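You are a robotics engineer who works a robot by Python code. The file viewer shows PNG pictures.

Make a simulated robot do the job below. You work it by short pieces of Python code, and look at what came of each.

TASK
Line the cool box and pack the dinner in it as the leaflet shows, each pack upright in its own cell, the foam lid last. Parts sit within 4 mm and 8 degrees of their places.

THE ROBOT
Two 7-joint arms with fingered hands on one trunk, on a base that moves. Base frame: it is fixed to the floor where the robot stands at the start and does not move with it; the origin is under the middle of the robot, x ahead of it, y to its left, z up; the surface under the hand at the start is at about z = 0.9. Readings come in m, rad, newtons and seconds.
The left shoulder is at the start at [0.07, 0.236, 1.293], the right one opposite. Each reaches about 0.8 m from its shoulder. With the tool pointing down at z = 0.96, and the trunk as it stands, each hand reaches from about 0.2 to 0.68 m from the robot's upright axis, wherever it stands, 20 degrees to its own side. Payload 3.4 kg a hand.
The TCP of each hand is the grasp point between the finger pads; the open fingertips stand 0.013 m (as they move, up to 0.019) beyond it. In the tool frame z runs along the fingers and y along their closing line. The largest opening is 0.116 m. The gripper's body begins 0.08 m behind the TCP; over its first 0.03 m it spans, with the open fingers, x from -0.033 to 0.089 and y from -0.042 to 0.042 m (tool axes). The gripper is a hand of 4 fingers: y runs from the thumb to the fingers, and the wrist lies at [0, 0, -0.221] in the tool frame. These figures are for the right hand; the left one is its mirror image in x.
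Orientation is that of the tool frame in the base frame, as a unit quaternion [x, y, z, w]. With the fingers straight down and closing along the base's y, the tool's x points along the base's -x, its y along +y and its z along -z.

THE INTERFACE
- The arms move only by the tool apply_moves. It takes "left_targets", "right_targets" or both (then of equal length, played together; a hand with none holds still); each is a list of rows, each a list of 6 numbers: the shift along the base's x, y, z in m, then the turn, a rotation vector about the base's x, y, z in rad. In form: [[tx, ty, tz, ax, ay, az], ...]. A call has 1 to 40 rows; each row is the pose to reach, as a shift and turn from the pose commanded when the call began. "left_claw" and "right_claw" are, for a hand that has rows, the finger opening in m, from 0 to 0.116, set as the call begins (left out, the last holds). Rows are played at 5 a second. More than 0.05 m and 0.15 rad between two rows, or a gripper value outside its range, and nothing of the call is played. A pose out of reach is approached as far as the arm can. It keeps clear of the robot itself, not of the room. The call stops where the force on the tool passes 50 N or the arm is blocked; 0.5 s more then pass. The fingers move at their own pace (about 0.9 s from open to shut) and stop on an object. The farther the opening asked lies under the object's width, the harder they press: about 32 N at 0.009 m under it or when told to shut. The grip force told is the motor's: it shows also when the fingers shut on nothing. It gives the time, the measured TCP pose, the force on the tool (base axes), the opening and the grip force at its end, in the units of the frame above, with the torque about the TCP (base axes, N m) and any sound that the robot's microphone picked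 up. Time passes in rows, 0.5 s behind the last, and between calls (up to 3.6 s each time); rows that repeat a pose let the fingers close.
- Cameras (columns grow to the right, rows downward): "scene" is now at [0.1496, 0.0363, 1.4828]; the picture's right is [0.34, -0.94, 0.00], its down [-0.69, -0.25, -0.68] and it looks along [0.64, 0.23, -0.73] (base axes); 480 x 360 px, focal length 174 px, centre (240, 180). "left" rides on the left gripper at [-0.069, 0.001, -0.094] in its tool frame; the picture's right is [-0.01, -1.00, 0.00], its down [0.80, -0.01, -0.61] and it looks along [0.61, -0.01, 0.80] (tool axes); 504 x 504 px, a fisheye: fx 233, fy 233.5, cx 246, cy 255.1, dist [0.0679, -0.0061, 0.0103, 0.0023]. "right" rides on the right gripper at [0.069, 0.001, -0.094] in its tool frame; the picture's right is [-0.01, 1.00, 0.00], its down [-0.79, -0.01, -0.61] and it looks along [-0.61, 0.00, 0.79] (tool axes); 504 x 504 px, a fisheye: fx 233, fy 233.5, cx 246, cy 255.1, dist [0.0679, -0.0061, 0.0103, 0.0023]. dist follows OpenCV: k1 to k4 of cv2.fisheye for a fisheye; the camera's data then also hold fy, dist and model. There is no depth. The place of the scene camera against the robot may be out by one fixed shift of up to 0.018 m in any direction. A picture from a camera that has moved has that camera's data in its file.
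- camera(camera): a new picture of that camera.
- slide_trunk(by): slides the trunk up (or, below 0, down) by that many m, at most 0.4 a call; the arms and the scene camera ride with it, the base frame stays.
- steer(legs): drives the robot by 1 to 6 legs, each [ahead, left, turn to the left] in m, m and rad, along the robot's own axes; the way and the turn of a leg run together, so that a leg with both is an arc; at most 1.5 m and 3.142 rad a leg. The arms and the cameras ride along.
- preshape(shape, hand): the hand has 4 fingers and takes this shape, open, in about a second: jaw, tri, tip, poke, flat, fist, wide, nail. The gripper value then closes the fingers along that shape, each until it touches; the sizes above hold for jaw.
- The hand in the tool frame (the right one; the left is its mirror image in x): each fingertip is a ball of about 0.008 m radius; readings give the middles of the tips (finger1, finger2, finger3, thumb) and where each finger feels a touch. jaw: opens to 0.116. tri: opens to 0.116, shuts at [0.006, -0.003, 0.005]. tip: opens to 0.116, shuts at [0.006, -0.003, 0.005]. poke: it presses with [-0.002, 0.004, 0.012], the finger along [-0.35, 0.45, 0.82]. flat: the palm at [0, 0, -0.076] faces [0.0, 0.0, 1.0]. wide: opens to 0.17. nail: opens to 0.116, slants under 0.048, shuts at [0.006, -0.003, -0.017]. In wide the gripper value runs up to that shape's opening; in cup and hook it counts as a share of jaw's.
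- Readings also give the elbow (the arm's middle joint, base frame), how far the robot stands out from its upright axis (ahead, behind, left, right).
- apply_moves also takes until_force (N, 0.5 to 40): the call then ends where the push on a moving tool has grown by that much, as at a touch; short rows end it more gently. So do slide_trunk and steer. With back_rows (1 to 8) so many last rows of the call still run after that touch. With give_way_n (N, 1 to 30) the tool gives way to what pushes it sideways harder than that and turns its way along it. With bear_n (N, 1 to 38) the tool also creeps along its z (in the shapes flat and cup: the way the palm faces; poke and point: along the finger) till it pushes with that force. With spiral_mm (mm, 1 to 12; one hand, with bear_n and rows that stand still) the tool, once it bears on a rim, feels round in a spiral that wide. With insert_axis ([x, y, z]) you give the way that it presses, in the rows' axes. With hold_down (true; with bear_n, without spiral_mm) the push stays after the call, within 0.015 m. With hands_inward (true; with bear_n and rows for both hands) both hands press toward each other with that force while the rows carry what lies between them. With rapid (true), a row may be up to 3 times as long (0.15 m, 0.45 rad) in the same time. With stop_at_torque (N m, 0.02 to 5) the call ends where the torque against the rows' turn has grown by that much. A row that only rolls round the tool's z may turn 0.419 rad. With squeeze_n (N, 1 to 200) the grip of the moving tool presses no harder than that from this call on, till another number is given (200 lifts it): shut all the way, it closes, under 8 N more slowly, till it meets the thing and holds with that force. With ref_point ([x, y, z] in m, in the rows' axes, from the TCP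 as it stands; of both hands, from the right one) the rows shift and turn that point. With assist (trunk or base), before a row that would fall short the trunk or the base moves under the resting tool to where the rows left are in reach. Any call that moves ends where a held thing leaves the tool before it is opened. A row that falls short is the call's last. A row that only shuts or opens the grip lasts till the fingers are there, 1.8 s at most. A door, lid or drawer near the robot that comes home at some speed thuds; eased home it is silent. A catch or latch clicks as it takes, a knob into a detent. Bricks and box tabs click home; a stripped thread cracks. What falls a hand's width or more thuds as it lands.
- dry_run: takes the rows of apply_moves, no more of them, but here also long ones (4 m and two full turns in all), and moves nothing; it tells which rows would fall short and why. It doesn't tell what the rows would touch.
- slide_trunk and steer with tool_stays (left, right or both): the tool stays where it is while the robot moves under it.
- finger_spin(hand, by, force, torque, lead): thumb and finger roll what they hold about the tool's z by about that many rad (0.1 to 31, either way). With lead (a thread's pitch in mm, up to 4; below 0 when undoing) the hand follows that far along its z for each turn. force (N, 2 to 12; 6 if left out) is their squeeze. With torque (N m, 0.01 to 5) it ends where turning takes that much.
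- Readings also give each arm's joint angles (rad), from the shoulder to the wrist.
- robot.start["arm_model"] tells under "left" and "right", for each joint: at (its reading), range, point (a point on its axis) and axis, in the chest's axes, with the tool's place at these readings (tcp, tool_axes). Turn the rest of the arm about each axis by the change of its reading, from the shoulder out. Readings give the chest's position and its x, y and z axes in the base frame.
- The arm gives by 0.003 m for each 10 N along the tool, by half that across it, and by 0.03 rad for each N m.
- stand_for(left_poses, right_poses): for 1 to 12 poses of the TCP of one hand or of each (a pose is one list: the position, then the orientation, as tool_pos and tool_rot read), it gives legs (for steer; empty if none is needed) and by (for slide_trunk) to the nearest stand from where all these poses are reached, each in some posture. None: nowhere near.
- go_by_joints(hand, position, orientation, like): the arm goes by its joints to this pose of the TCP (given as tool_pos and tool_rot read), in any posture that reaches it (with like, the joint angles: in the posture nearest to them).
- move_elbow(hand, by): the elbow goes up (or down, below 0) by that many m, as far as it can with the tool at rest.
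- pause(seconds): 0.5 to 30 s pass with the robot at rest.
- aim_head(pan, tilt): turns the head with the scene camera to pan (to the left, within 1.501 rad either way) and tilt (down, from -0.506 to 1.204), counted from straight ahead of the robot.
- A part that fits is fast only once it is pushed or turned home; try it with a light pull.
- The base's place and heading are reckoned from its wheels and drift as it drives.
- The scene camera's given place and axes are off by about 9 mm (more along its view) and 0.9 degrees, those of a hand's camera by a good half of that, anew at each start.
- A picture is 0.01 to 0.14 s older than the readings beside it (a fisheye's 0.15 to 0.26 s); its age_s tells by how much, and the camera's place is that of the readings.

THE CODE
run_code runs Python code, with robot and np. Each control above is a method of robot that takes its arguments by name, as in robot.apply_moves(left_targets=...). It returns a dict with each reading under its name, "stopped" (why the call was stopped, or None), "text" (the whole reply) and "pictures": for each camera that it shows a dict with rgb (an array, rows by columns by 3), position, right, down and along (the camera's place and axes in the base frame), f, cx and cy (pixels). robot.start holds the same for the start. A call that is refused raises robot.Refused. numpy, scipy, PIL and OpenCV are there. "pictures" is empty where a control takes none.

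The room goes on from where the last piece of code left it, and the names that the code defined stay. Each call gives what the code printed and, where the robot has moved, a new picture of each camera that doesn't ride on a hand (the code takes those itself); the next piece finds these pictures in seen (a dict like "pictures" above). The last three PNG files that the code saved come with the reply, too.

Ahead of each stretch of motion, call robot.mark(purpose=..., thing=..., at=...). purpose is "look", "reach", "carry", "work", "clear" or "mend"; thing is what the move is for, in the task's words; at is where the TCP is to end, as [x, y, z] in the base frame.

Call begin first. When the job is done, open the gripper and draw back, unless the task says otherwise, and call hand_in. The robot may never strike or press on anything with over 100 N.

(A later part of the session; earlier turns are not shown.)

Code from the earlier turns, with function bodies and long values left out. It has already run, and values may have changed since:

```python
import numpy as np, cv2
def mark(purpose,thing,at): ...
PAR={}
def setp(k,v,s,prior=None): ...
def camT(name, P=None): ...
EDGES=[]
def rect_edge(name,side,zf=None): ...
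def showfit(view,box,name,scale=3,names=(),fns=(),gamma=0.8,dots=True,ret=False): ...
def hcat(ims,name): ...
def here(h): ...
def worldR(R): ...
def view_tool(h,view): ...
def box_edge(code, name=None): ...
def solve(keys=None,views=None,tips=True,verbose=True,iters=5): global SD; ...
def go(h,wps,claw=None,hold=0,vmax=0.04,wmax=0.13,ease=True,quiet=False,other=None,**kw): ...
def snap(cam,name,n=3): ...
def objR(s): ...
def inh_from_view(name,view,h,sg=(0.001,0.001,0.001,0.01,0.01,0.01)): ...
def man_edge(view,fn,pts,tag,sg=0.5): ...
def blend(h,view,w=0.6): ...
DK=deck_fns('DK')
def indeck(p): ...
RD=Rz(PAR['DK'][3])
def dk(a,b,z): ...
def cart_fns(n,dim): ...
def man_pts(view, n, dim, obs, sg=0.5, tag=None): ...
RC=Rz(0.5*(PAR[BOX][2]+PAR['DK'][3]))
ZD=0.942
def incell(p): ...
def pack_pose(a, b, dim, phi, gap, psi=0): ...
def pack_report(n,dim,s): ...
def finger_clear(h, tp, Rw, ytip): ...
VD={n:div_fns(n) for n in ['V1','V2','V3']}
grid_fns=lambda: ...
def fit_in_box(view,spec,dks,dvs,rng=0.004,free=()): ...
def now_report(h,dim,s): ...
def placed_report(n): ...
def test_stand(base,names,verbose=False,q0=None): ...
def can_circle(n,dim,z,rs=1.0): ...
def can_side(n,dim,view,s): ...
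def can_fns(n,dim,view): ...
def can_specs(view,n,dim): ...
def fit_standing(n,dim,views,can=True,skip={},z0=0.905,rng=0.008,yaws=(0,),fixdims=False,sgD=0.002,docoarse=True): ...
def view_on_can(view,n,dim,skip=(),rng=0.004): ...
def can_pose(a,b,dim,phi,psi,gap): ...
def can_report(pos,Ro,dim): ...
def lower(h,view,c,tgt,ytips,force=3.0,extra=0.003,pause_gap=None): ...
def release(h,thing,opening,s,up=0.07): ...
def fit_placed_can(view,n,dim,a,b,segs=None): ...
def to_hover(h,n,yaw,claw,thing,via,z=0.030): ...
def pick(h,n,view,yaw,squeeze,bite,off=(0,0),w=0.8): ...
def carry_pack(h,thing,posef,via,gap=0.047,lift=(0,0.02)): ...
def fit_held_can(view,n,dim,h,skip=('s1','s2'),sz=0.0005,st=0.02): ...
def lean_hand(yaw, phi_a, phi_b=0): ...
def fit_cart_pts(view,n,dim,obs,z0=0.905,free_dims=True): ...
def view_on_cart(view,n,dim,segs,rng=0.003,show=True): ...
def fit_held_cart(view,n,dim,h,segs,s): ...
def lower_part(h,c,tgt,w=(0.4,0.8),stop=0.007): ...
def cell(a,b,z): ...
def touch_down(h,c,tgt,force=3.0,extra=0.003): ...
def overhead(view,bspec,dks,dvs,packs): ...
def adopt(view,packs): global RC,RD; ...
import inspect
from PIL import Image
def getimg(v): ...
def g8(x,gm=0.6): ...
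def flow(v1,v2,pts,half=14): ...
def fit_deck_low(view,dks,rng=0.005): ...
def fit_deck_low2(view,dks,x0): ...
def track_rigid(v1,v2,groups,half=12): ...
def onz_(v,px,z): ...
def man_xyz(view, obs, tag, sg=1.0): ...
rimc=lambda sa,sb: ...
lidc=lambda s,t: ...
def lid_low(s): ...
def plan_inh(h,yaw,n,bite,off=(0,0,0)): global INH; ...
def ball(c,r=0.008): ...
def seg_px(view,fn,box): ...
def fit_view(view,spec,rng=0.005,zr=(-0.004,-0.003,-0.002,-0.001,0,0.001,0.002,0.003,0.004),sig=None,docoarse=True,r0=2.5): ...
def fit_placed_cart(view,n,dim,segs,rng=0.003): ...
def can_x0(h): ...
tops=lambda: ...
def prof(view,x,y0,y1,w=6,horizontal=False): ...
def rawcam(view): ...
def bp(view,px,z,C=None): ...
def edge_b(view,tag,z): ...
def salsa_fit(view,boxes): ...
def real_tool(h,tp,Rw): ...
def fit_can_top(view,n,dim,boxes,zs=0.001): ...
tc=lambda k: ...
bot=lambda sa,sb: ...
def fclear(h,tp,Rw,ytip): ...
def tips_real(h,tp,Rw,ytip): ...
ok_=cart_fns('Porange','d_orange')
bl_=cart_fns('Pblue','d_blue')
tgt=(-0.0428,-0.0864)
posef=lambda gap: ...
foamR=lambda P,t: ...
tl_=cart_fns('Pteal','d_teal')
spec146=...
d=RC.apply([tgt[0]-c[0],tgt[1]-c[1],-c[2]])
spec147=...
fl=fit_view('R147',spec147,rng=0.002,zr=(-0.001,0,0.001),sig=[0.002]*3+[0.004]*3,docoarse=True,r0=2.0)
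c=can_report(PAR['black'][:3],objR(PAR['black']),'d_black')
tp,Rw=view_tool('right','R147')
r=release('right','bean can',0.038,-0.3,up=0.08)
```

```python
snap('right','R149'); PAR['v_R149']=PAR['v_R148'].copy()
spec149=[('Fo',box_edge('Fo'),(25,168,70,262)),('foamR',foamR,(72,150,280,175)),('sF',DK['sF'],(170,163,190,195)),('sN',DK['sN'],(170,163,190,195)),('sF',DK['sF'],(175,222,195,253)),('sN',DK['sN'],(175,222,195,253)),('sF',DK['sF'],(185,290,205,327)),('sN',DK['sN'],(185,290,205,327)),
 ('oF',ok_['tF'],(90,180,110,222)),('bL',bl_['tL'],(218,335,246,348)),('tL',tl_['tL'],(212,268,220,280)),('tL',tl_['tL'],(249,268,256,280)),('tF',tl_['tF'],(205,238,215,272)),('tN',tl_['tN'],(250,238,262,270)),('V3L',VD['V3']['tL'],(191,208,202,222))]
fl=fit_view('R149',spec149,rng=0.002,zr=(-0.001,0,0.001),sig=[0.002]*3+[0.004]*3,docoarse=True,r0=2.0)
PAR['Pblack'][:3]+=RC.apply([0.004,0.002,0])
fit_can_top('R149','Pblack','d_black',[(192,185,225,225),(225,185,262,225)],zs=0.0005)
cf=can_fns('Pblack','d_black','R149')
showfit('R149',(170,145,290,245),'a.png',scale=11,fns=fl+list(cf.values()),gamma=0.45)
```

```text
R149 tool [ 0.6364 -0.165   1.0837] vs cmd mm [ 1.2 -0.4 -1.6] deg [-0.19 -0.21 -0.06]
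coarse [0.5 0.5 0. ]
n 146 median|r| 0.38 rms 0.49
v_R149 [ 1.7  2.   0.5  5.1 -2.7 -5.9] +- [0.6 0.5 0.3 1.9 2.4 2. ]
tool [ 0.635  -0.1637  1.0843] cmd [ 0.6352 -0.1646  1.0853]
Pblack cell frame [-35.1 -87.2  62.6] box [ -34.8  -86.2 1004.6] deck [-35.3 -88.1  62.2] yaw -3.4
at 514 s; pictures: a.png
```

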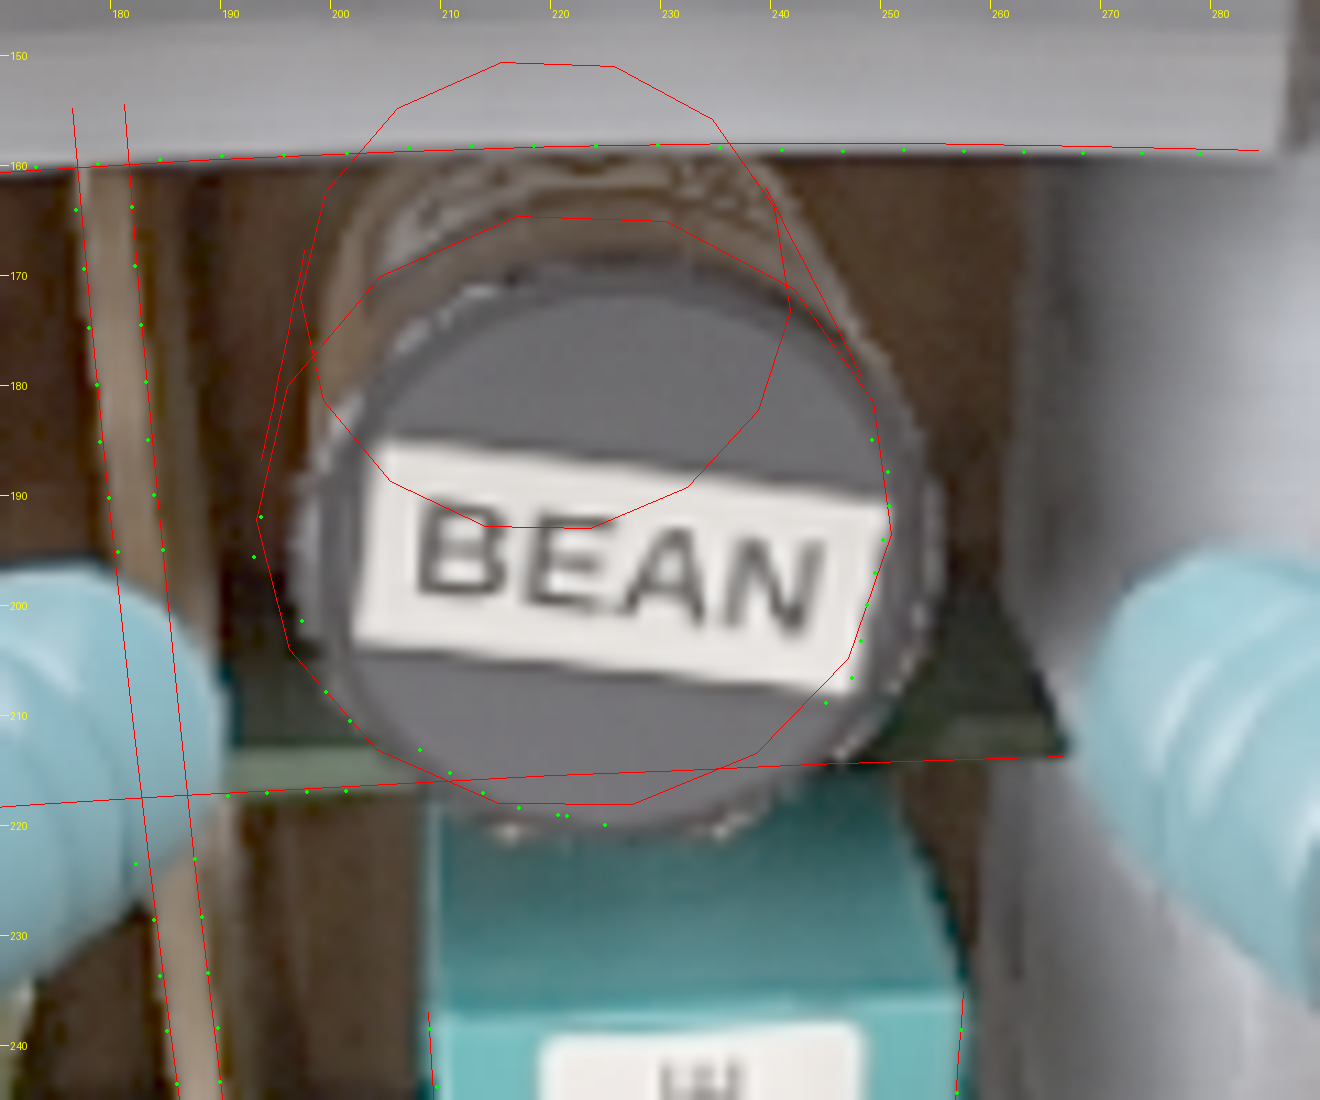

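```python
EDGES[:]=[e for e in EDGES if not str(e['tag']).startswith('Pblack')]
f=can_circle('Pblack','d_black',0)
setp('Pblack',np.r_[cell(-0.0383,-0.085,1.005),0,0,0],[0.005,0.005,0.0005,1e-4,1e-4,1e-4])
for it in range(2):
    man_edge('R149',f,[(196.3,195),(197,189),(198,203),(255.7,195),(255,188),(254,203),(226,168),(213,170.5),(239,170.5),(205,177)],'Pblack_m')
    solve(keys=['Pblack'],views=['R149'],tips=False)
placed_report('Pblack')
C=camT('R149'); print('front foam inner top',[bp('R149',q,1.0205,C).round(1) for q in [(295,158),(292,185),(277,300),(271,330)]])
showfit('R149',(170,135,330,345),'a.png',scale=5.5,fns=fl+list(can_fns('Pblack','d_black','R149').values()),gamma=0.5)
def link_pts(h,tp,Rw,ytip):
    y=np.array([ytip,np.interp(ytip,[.008,.021,.037],[.0179,.0298,.0432]),np.interp(ytip,[.008,.021,.037],[.0363,.0451,.0523])]); z=np.array([0.005,-0.0097,np.interp(ytip,[.008,.021,.037],[-.0327,-.036,-.040])])
    t=np.linspace(0,2,41); Y=np.interp(t,[0,1,2],y); Z=np.interp(t,[0,1,2],z); r=np.interp(t,[0,1,1.2,2],[.008,.008,.009,.0098]); t0=real_tool(h,tp,Rw)
    return np.concatenate([t0+Rw.apply(np.stack([sx*0.019+0*Y,sy*Y,Z],-1)) for sx in(-1,1) for sy in(-1,1)]),np.tile(r,4)
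def box_clear(X,r,lo,hi):
    Y=np.array([indeck(x) for x in X]); d=np.maximum(np.maximum(np.array(lo)-Y,Y-np.array(hi)),0); return round(1000*(np.linalg.norm(d,axis=1)-r).min(),1)
cb=indeck(PAR['Pblack'][:3])
for phi in (12,14):
  for sh in (0,-0.0042):
    Rw=worldR(lean_hand(93.4,phi,0)); t0=dk(cb[0]+sh+0.0018,cb[1],1.004)-(real_tool('right',np.zeros(3),Rw)*[1,1,0]); X,r_=link_pts('right',t0,Rw,0.0272)
    print(phi,sh,fclear('right',t0,Rw,0.0272),'noodle',box_clear(X,r_,(0.022,-0.11,0),(0.064,-0.0675,0.067)),'spine',box_clear(X,r_,(-0.002,-0.115,0),(0.002,0.115,0.037)),'V3',box_clear(X,r_,(-0.08,-0.06,0),(0.08,-0.0555,0.037)),tips_real('right',t0,Rw,0.0272).tolist())
```

```text
n 156 median|r| 0.39 rms 0.58
n 156 median|r| 0.4 rms 0.58
Pblack cell frame [-38.  -84.4  63.3] box [ -37.7  -83.4 1005.3] deck [-38.2 -85.4  62.9] yaw -3.4
front foam inner top [array([ -85.8, -117.8]), array([-85.8, -97.3]), array([-86.9,  23.1]), array([-85.8,  74.2])]
12 0 {'front': 4.2, 'right': 4.6} noodle 4.5 spine 5.9 V3 4.5 [[-10.8, -66.4, 48.1], [-64.0, -66.4, 59.4], [-10.8, -104.4, 48.1], [-64.0, -104.4, 59.4]]
12 -0.0042 {'front': 0.1, 'right': 4.6} noodle 7.7 spine 8.9 V3 4.5 [[-15.0, -66.4, 48.1], [-68.2, -66.4, 59.4], [-15.0, -104.4, 48.1], [-68.2, -104.4, 59.4]]
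14 0 {'front': 5.2, 'right': 4.6} noodle 3.0 spine 5.6 V3 3.8 [[-11.2, -66.4, 47.2], [-64.0, -66.4, 60.4], [-11.2, -104.4, 47.2], [-64.0, -104.4, 60.4]]
14 -0.0042 {'front': 1.3, 'right': 4.6} noodle 6.1 spine 8.6 V3 3.8 [[-15.4, -66.4, 47.2], [-68.2, -66.4, 60.4], [-15.4, -104.4, 47.2], [-68.2, -104.4, 60.4]]
at 514 s; pictures: a.png
```

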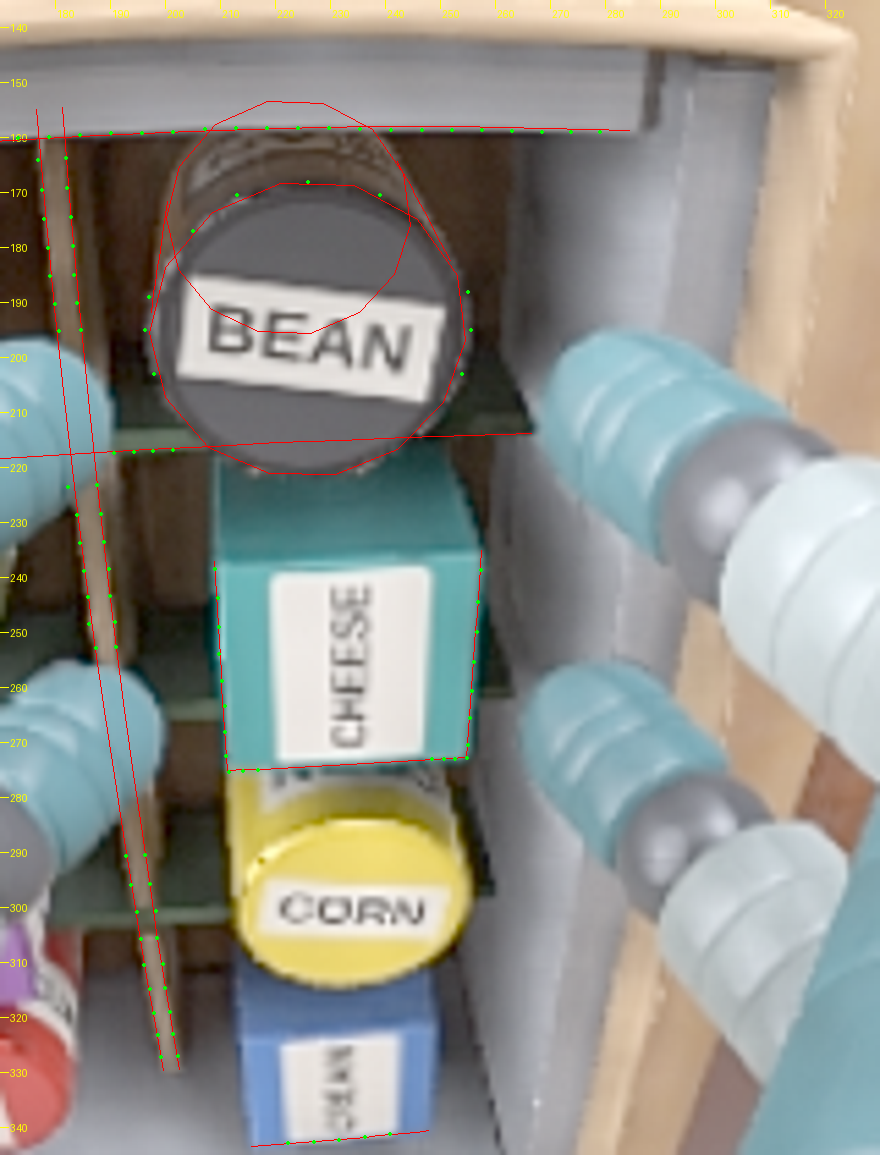

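```python
Rs=lean_hand(93.4,13,0); Rw=worldR(Rs); cb=np.array([-0.0382,-0.0860])
gs=dk(cb[0]+0.0012,cb[1],1.0035)-(real_tool('right',np.zeros(3),Rw)*[1,1,0])
blend('right','R149',0.8)
mark('mend','bean can',gs)
r=go('right',[(gs+[0,0,0.045],Rs,0.02),(gs+[0,0,0.028],Rs,0.006)],hold=1)
snap('right','R150'); PAR['v_R150']=PAR['v_R149'].copy()
showfit('R150',(0,120,420,400),'a.png',scale=3.4,fns=grid_fns()+[box_edge(s+'o') for s in 'NFLR']+[foamR]+tops(),gamma=0.6,dots=False)
```

```text
right err mm [-1.1 -2.5  0.5] deg [ 0.29  0.26 -0.32]
t 515.5 stopped: no
right T [ 0.6327 -0.1671  1.032 ] F [-0.5 -0.2 -0.6] M [ 0.01 -0.01 -0.02] open 0.0385 grip 0.1 q [ 1.35  0.92 -1.33  1.75 -1.47  1.66  1.52]
R150 tool [ 0.6335 -0.1673  1.0323] vs cmd mm [-0.3 -2.6  0.8] deg [ 0.19  0.15 -0.25]
at 516 s; pictures: scene, a.png
```

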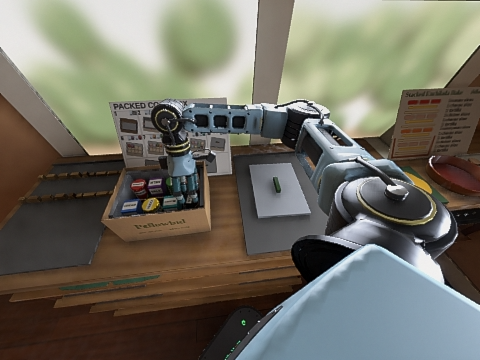

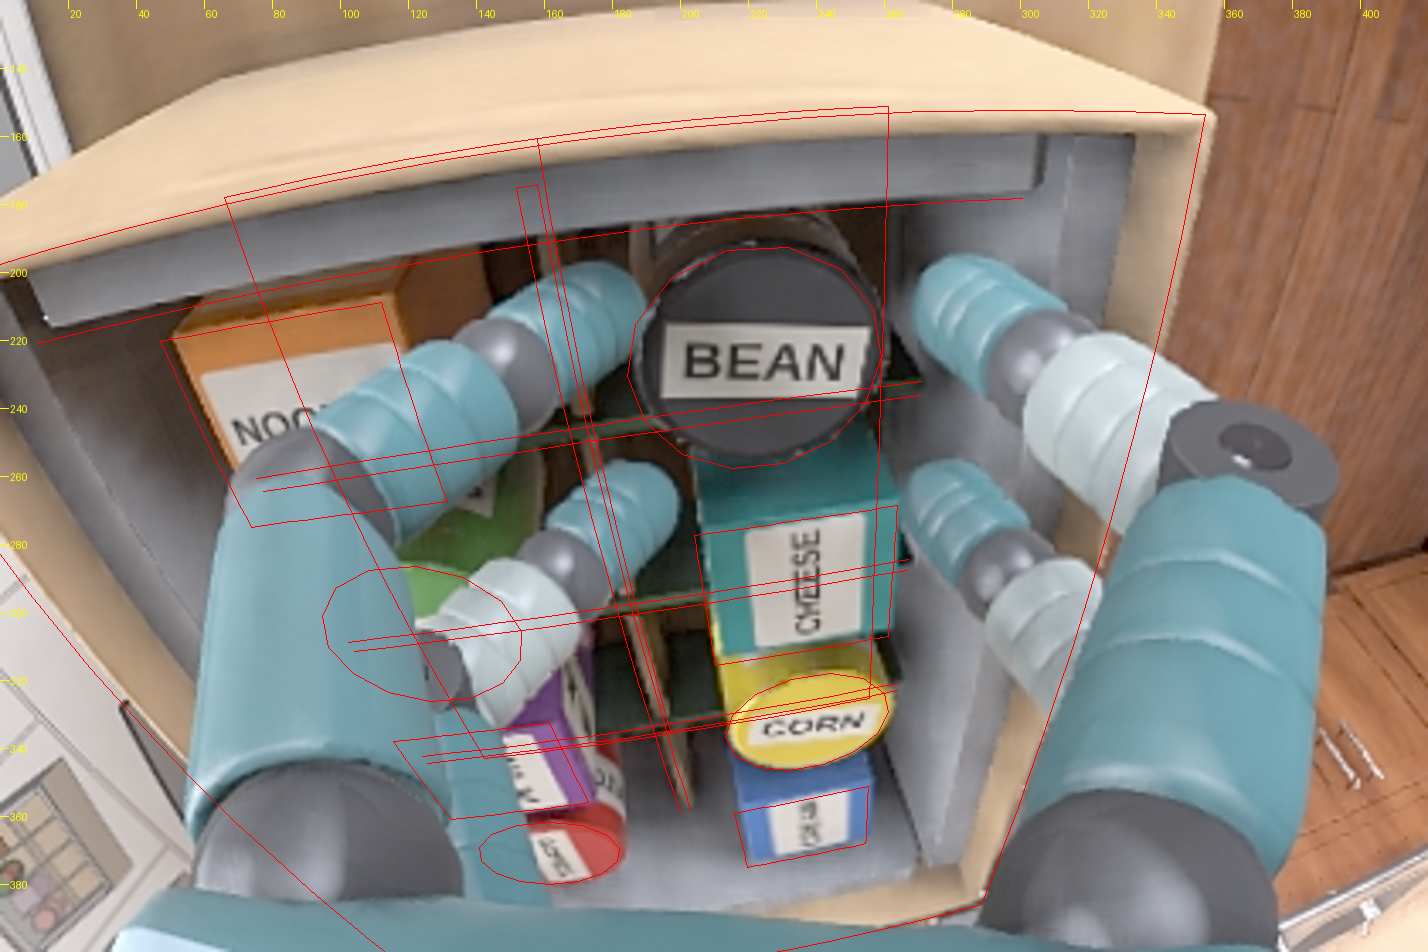

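```python
spec150=[('Fo',box_edge('Fo'),(3,280,55,345)),('foamR',foamR,(20,165,298,225)),('sF',DK['sF'],(175,305,208,355)),('sN',DK['sN'],(175,305,208,355)),('oF',ok_['tF'],(45,222,72,255)),('tL',tl_['tL'],(212,305,222,320)),('tL',tl_['tL'],(254,300,262,315)),('tF',tl_['tF'],(200,278,214,312)),('tN',tl_['tN'],(255,270,268,304)),('V3L',VD['V3']['tL'],(160,240,190,256)),('V2L',VD['V2']['tL'],(180,292,206,306)),('bL',bl_['tL'],(220,362,254,380))]
fl=fit_view('R150',spec150,rng=0.004,zr=(-0.002,-0.001,0,0.001,0.002),sig=[0.002]*3+[0.004]*3,docoarse=True,r0=2.0)
f=can_circle('Pblack','d_black',0); setp('Pblack',PAR['Pblack'],[0.003,0.003,0.0005,1e-4,1e-4,1e-4])
for it in range(2):
    man_edge('R150',f,[(186.8,222),(188,232),(261.5,222),(260.5,212),(259,233),(222,190.8),(205,195),(240,193)],'Pblack_m')
    solve(keys=['Pblack'],views=['R150'],tips=False)
placed_report('Pblack')
tp,Rw=view_tool('right','R150'); tr=tips_real('right',tp,Rw,0.0272); cc=1000*indeck(PAR['Pblack'][:3]); print(tr.tolist(),np.linalg.norm(tr[:,:2]-cc[:2],axis=1).round(1), tr.mean(0).round(1))
showfit('R150',(0,150,380,400),'a.png',scale=3.8,fns=fl+tops(),gamma=0.6)
```

```text
coarse [-1.  -0.5 -2. ]
n 125 median|r| 0.27 rms 0.64
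R150 fv9V3L 5 0.74 0.09
R150 fv10V2L 6 0.51 0.11
v_R150 [ 1.   3.7 -0.7  5.2 -3.8 -5.3] +- [0.4 0.3 0.3 1.6 2.  1.8]
tool [ 0.6335 -0.1652  1.0349] cmd [ 0.6338 -0.1647  1.0315]
n 133 median|r| 0.29 rms 0.69
n 133 median|r| 0.28 rms 0.69
Pblack cell frame [-38.4 -84.   63.6] box [ -38.2  -83.  1005.6] deck [-38.7 -85.   63.2] yaw -3.4
[[-11.8, -67.6, 78.6], [-64.9, -67.5, 90.6], [-11.9, -105.6, 78.7], [-64.9, -105.5, 90.7]] [32.  31.5 33.8 33.3] [-38.4 -86.6  84.6]
at 516 s; pictures: a.png
```

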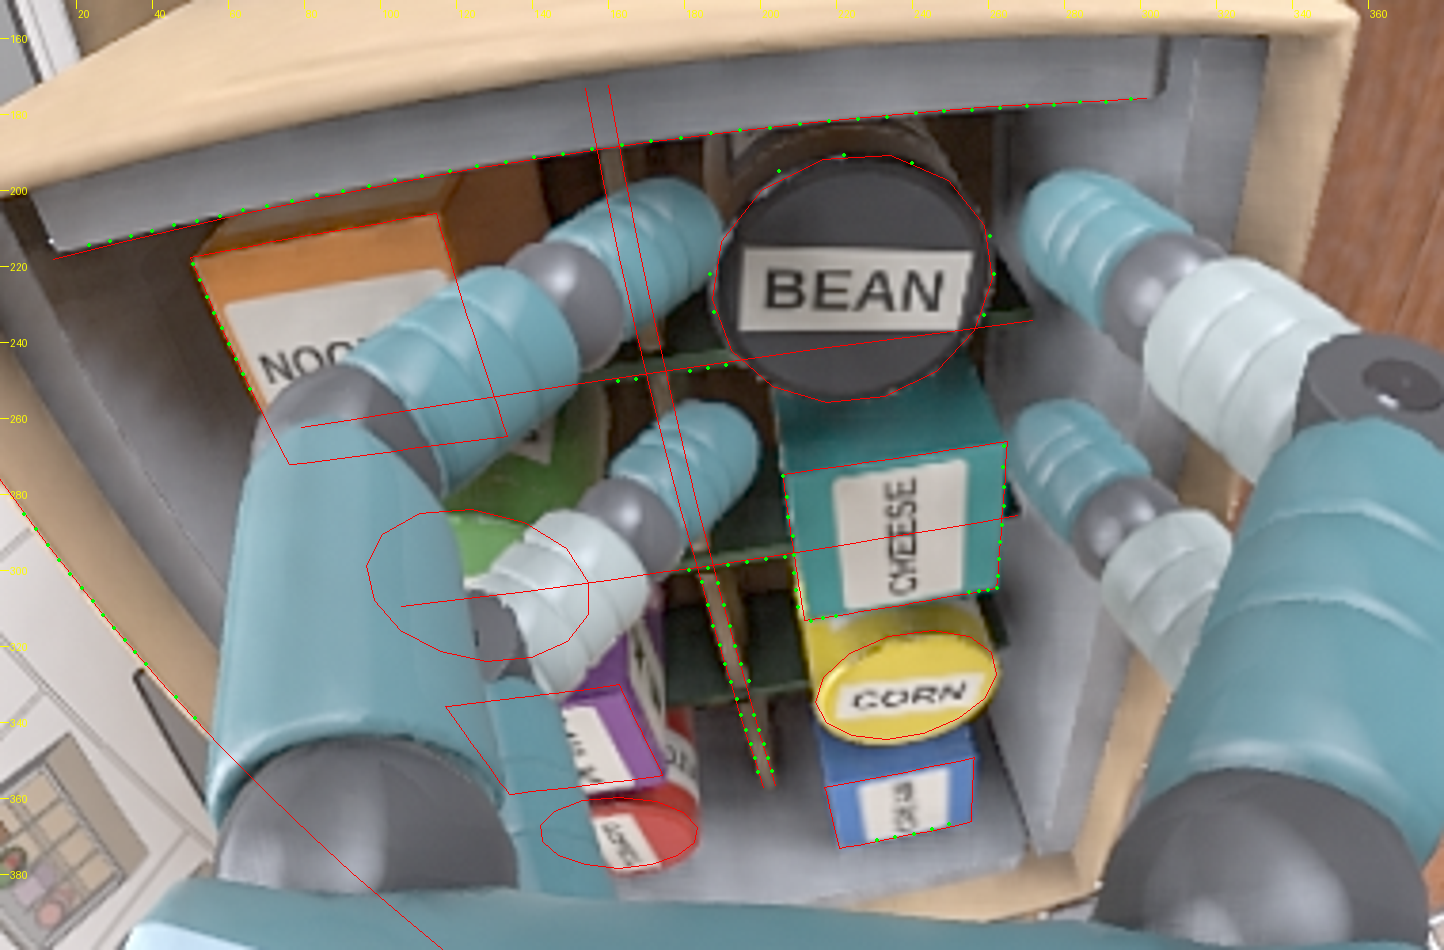

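```python
p,R=here('right'); d=RD.apply([0.0,0.0004,0])
r=go('right',[(p+d-[0,0,0.006],R,0.003),(p+d-[0,0,0.021],R,0.003),(p+d-[0,0,0.030],R,0.002)],hold=1,until_force=3.0)
print([l for l in r['text'].split('\n') if 'right_touch' in l])
snap('right','R151'); PAR['v_R151']=PAR['v_R150'].copy()
spec151=[('Fo',box_edge('Fo'),(3,320,55,385)),('foamR',foamR,(8,190,150,250)),('foamR',foamR,(268,180,325,210)),('sF',DK['sF'],(175,312,208,380)),('sN',DK['sN'],(175,312,208,380)),('oF',ok_['tF'],(25,250,60,295)),('tL',tl_['tL'],(212,335,224,355)),('tL',tl_['tL'],(260,330,272,350)),('tF',tl_['tF'],(200,308,216,342)),('tN',tl_['tN'],(262,300,282,336)),('V2L',VD['V2']['tL'],(180,312,208,335)),('V1L',VD['V1']['tL'],(180,345,214,368))]
fl=fit_view('R151',spec151,rng=0.003,zr=(-0.002,-0.001,0,0.001,0.002),sig=[0.002]*3+[0.004]*3,docoarse=True,r0=2.0)
tp,Rw=view_tool('right','R151'); tr=tips_real('right',tp,Rw,0.0272); print(tr.tolist(),np.linalg.norm(tr[:,:2]-cc[:2],axis=1).round(1), tr.mean(0).round(1))
showfit('R151',(0,150,400,400),'a.png',scale=3.6,fns=fl+tops(),gamma=0.6)
```

```text
right err mm [-2.  -0.6  0.5] deg [ 0.26  0.1  -0.31]
t 518.5 stopped: no
right T [ 0.6318 -0.1648  1.002 ] F [ 0.4 -0.3 -0.2] M [ 0.01 -0.01 -0.06] open 0.0385 grip 0.0 q [ 1.29  0.91 -1.36  1.73 -1.51  1.6   1.51]
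[]
R151 tool [ 0.6326 -0.165   1.0019] vs cmd mm [-1.2 -0.8  0.4] deg [ 0.14  0.16 -0.22]
coarse [-0.5  0.   2. ]
n 133 median|r| 0.36 rms 0.54
v_R151 [-0.1  2.5  0.7  4.5 -2.3 -6.9] +- [0.3 0.2 0.2 1.2 1.7 1.2]
tool [ 0.633  -0.163   1.0025] cmd [ 0.6338 -0.1643  1.0015]
[[-12.2, -65.3, 46.2], [-65.3, -65.3, 58.3], [-12.2, -103.3, 46.2], [-65.2, -103.3, 58.3]] [33.  33.1 32.2 32.2] [-38.7 -84.3  52.2]
at 519 s; pictures: scene, a.png
```

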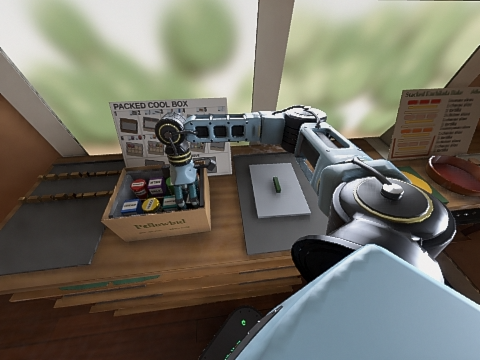

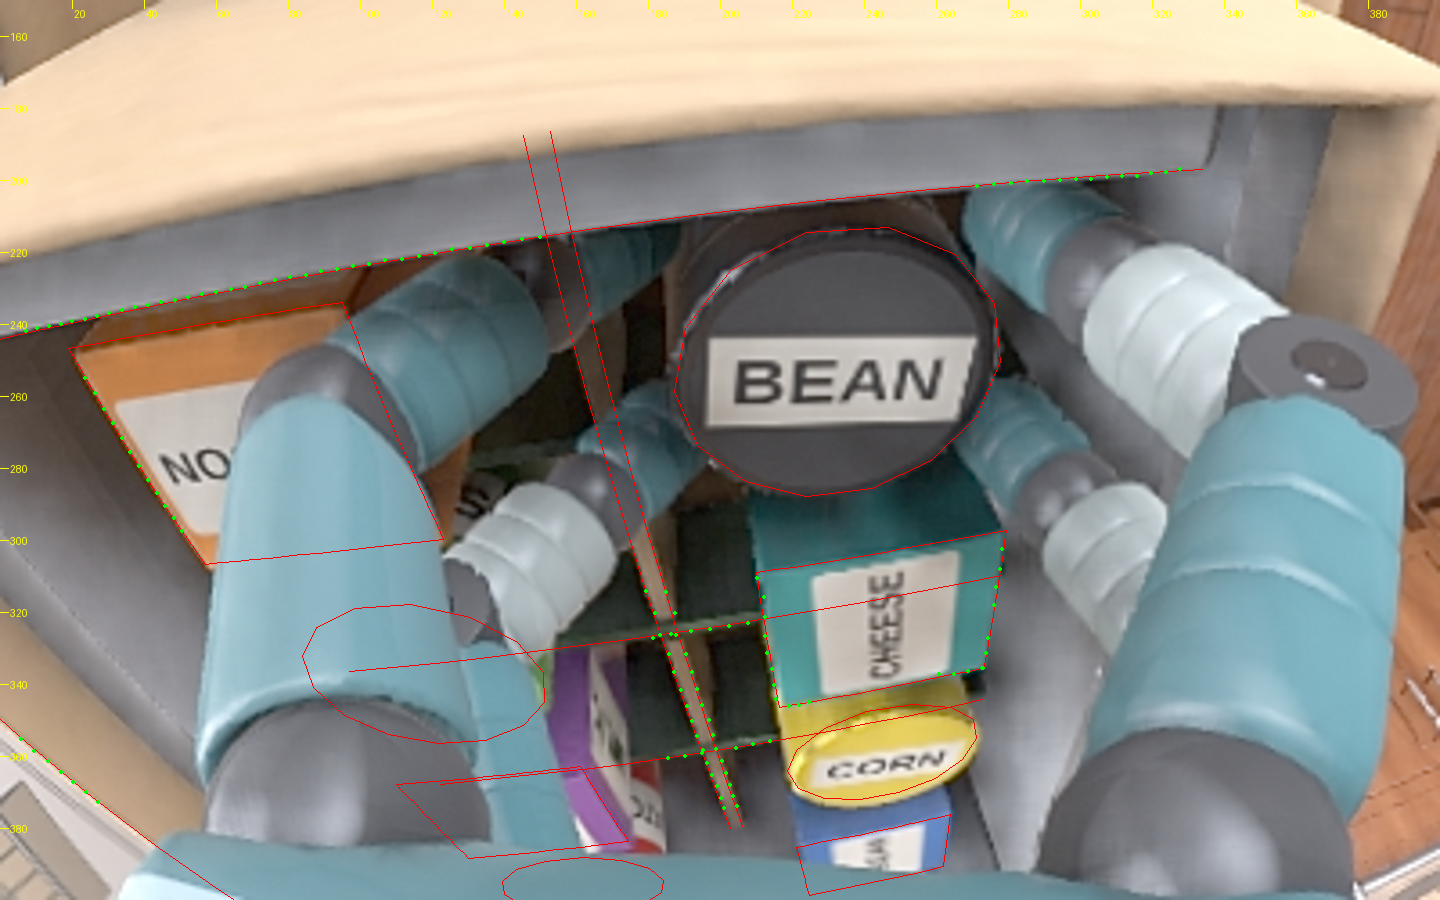

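```python
p,R=here('right')
r=go('right',[(p,R)],claw=0.0,hold=5,squeeze_n=8)
print([l for l in r['text'].split('\n') if 'right_touch' in l or 'right_fingertips' in l],can_x0('right'))
snap('right','R152'); PAR['v_R152']=PAR['v_R151'].copy()
fl=fit_view('R152',spec151,rng=0.002,zr=(-0.001,0,0.001),sig=[0.002]*3+[0.004]*3,docoarse=True,r0=2.0)
flow('R151','R152',{'B':(212,257),'N':(255,255),'cheese':(245,320),'noodle':(52,280)},half=10)
showfit('R152',(100,150,400,400),'a.png',scale=3.6,fns=fl+tops(),gamma=0.6)
```

```text
right err mm [-1.9 -0.6  0.3] deg [ 0.26  0.1  -0.31]
t 520.1 stopped: no
right T [ 0.6318 -0.1649  1.0018] F [-0.6  0.7 -0.3] M [-0.   -0.01  0.01] open 0.0309 grip 5.3 q [ 1.29  0.91 -1.36  1.73 -1.51  1.6   1.51]
['right_fingertips: [[0.0184, 0.0221, 0.0038], [-0.0194, 0.022, 0.0039], [-0.019, -0.0222, 0.0039], [0.0197, -0.0223, 0.0039]]', 'right_touch: [[0.0135, 0.0186, 0.0028], [-0.0132, 0.0186, 0.0032], [-0.0147, -0.0188, 0.0055], [0.0146, -0.0182, 0.0048]]'] 0.1
R152 tool [ 0.6327 -0.1651  1.0017] vs cmd mm [-1.1 -0.8  0.2] deg [ 0.16  0.13 -0.21]
coarse [0. 0. 0.]
n 130 median|r| 0.35 rms 0.61
R152 fv9tN 8 -0.69 0.64
v_R152 [-0.2  2.2  1.2  3.8 -1.9 -7.6] +- [0.3 0.2 0.2 1.2 1.7 1.2]
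tool [ 0.6331 -0.1629  1.0018] cmd [ 0.6338 -0.1643  1.0015]
B [212. 257.] [-0.69  0.66] 1
N [255. 255.] [-0.41  1.44] 1
cheese [245. 320.] [-0.12  0.83] 1
noodle [ 52. 280.] [-0.57  0.68] 1
at 520 s; pictures: scene, a.png
```

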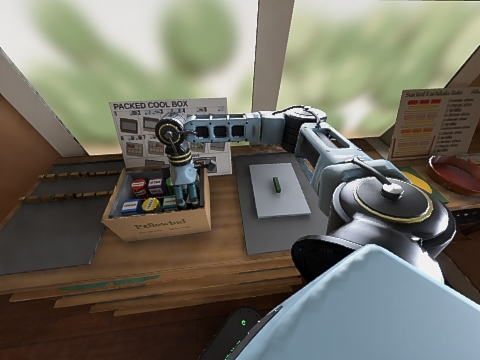

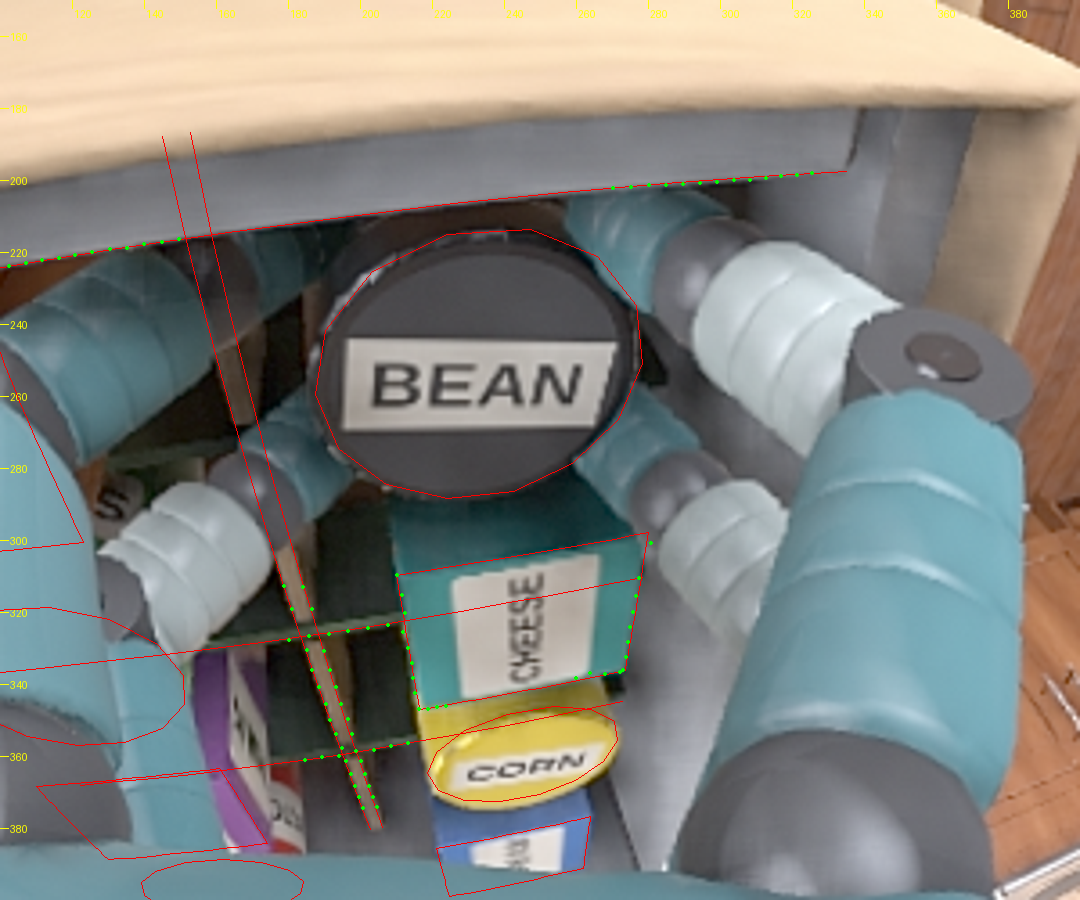

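```python
p,R=here('right'); d=RD.apply([-0.0045,-0.0014,0.0003])
mark('mend','bean can',p+d)
r=go('right',[(p+d,R,0.0012)],hold=1,until_force=4)
print([l for l in r['text'].split('\n') if 'right_touch' in l])
snap('right','R153'); PAR['v_R153']=PAR['v_R152'].copy()
fl=fit_view('R153',spec151,rng=0.002,zr=(-0.001,0,0.001),sig=[0.002]*3+[0.004]*3,docoarse=True,r0=2.0)
flow('R152','R153',{'B':(212,257),'N':(255,255),'cheese':(245,320),'noodle':(52,280)},half=10)
t1=view_tool('right','R152')[0]; t2=view_tool('right','R153')[0]; print('hand moved',(1000*RD.inv().apply(t2-t1)).round(1), fclear('right',*view_tool('right','R153'),0.0272))
showfit('R153',(100,150,400,400),'a.png',scale=3.6,fns=fl+tops(),gamma=0.6)
```

```text
right err mm [-0.5 -2.   1.9] deg [ 0.26  0.1  -0.31]
t 521.5 stopped: no
right T [ 0.6289 -0.1679  1.0037] F [-0.   0.4 -0.6] M [0.03 0.01 0.02] open 0.0309 grip 5.5 q [ 1.29  0.92 -1.36  1.76 -1.51  1.6   1.52]
['right_touch: [[0.0136, 0.0178, 0.0031], [-0.0146, 0.0177, 0.0031], [-0.0138, -0.0199, 0.0057], [0.0153, -0.0189, 0.005]]']
R153 tool [ 0.6291 -0.1676  1.0031] vs cmd mm [-0.3 -1.7  1.3] deg [ 0.09  0.12 -0.29]
coarse [0. 0. 0.]
n 126 median|r| 0.28 rms 0.49
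R153 fv9tN 7 -0.75 0.16
v_R153 [-0.8  2.2  1.2  3.4  0.1 -7.5] +- [0.3 0.2 0.2 1.2 1.7 1.2]
tool [ 0.6298 -0.1654  1.0031] cmd [ 0.6294 -0.1659  1.0018]
B [212. 257.] [-0.33 -0.37] 1
N [255. 255.] [-0.29  0.01] 1
cheese [245. 320.] [-5.62  1.45] 1
noodle [ 52. 280.] [-2.35  2.49] 1
hand moved [-3.4 -2.3  1.3] {'front': -0.1, 'right': 3.5}
at 522 s; pictures: scene, a.png
```

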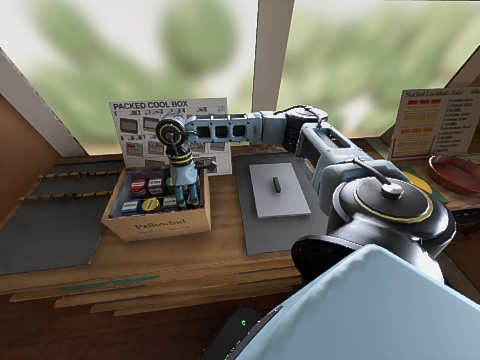

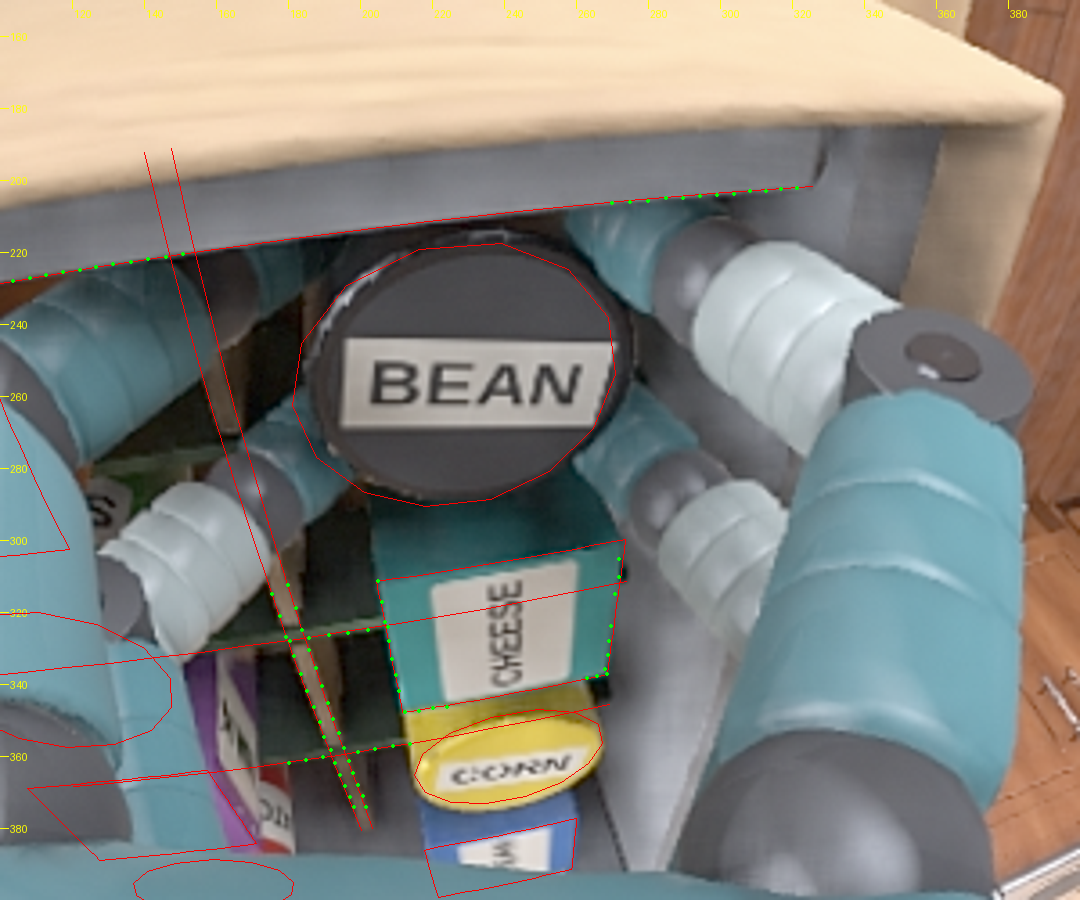

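```python
p,R=here('right'); top=np.r_[p[:2]+[0.004,0],1.088]
mark('clear','bean can',top)
go('right',[(p-[0,0,0.001],R)],claw=0.038,hold=1,quiet=True)
r=go('right',[(p+[0,0,0.012],R,0.004),(p+[0,0,0.034],R,0.01),(top,lean_hand(93.4,5,0),0.025)],hold=1)
snap('right','R154'); PAR['v_R154']=PAR['v_R149'].copy()
setp('Pblack',np.r_[dk(-0.042,-0.0873,1.0055),0,0,0],[0.003,0.003,0.0005,1e-4,1e-4,1e-4])
showfit('R154',(0,80,400,400),'a.png',scale=3.6,fns=grid_fns()+[box_edge(s+'o') for s in 'NFLR']+[foamR]+tops(),gamma=0.6,dots=False)
```

```text
right err mm [-2.6 -1.6  1.9] deg [ 0.32  0.26 -0.44]
t 524.9 stopped: no
right T [ 0.6308 -0.1676  1.0899] F [ 0.4  1.1 -0.1] M [ 0.01 -0.   -0.03] open 0.0392 grip 0.0 q [ 1.45  0.92 -1.28  1.85 -1.5   1.76  1.64]
R154 tool [ 0.6321 -0.1673  1.0896] vs cmd mm [-1.2 -1.4  1.6] deg [ 0.06  0.25 -0.39]
at 525 s; pictures: scene, a.png
```

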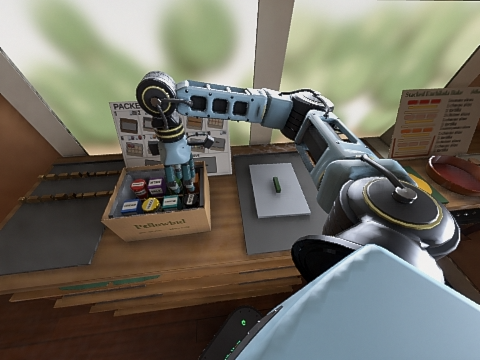

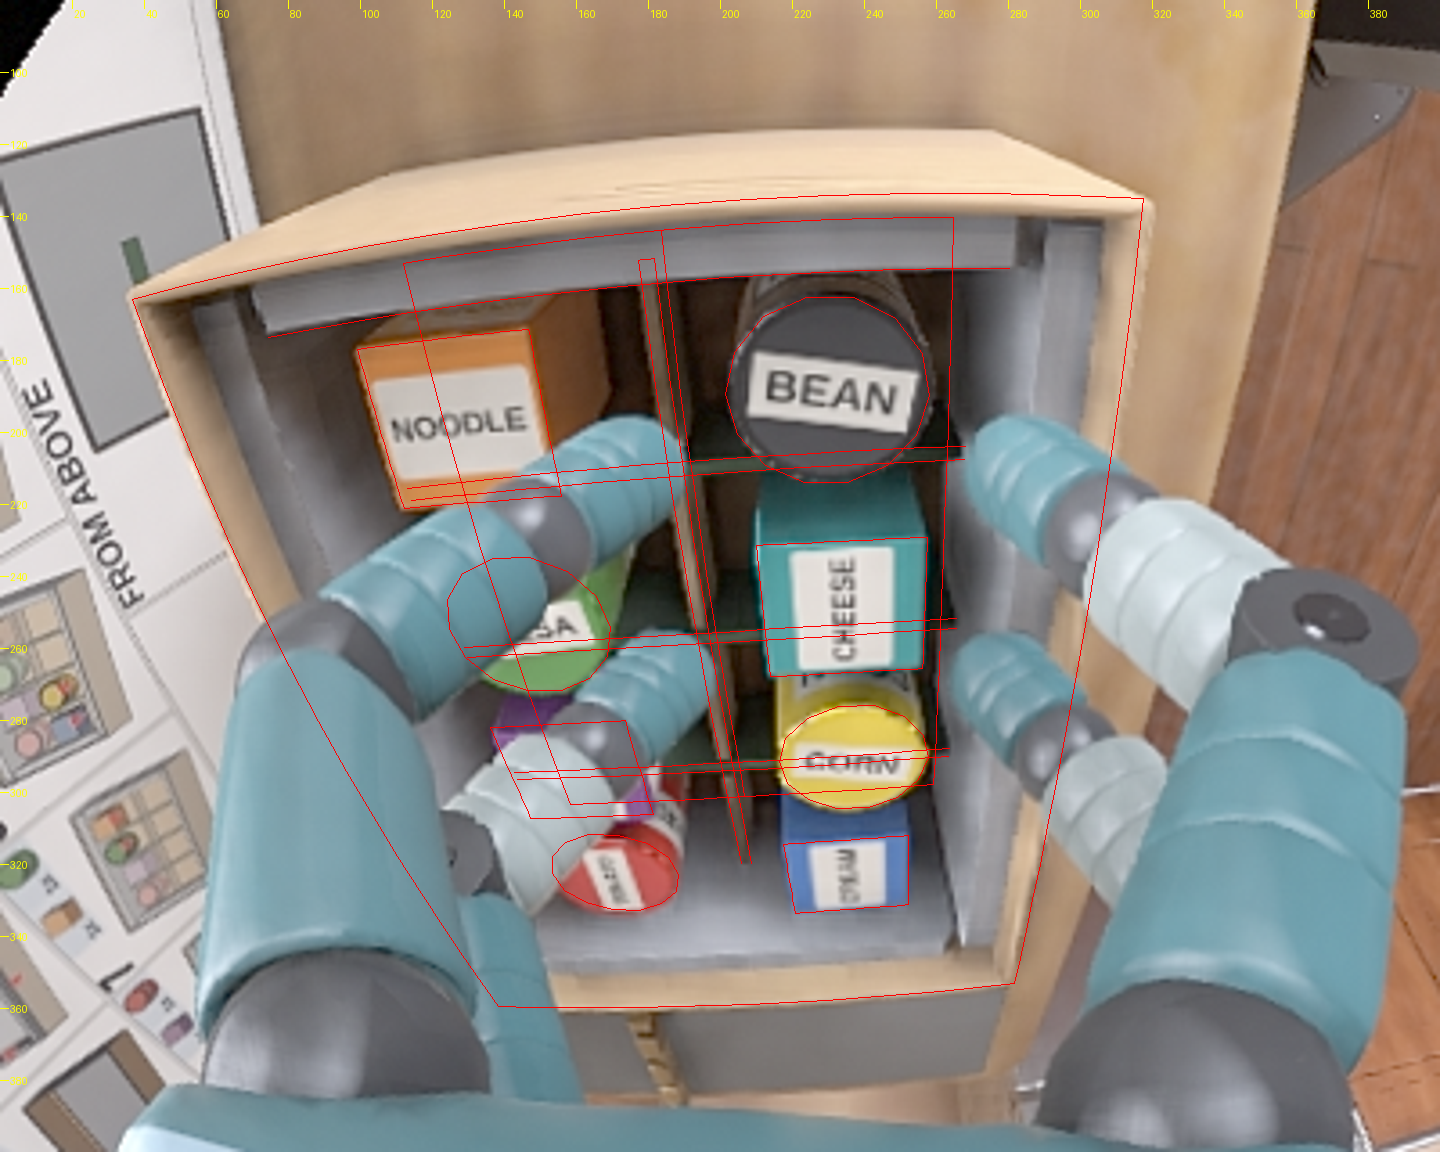

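```python
def crop(v,box,sc,rot=0,gm=0.8):
    im=Image.fromarray(g8(getimg(v),gm)).crop(box); im=im.resize((im.width*sc,im.height*sc),Image.BICUBIC); return im.rotate(rot,expand=True,resample=Image.BICUBIC)
hcat([crop('L124',(380,170,504,385),6,rot=100),crop('L129',(390,170,504,385),5,rot=100)],'a.png')
snap('scene','S154'); hcat([crop('S133',(105,90,235,180),8),crop('S154',(95,150,220,245),6)],'b.png')
```

```text
at 525 s; pictures: b.png
```

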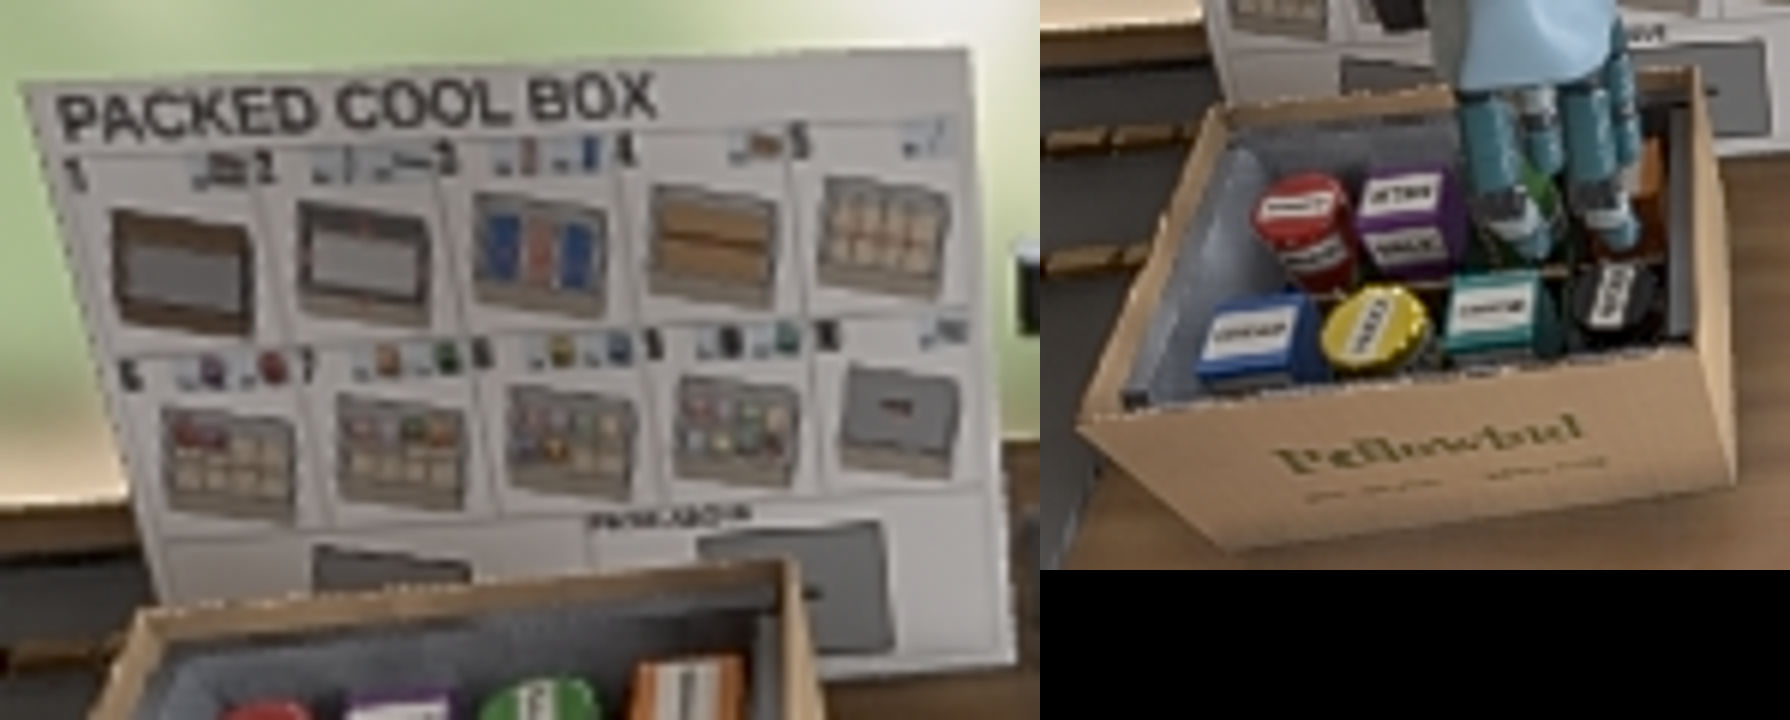

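```python
im=crop('L124',(380,170,504,385),6,rot=125); im.thumbnail((1300,1300)); im.save('a.png')
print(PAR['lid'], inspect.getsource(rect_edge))
```

```text
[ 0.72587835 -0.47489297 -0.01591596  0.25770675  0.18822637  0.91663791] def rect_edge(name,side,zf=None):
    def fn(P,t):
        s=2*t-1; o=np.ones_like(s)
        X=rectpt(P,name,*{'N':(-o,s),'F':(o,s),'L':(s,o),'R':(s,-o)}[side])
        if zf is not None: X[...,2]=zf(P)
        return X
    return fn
at 525 s; pictures: a.png
```

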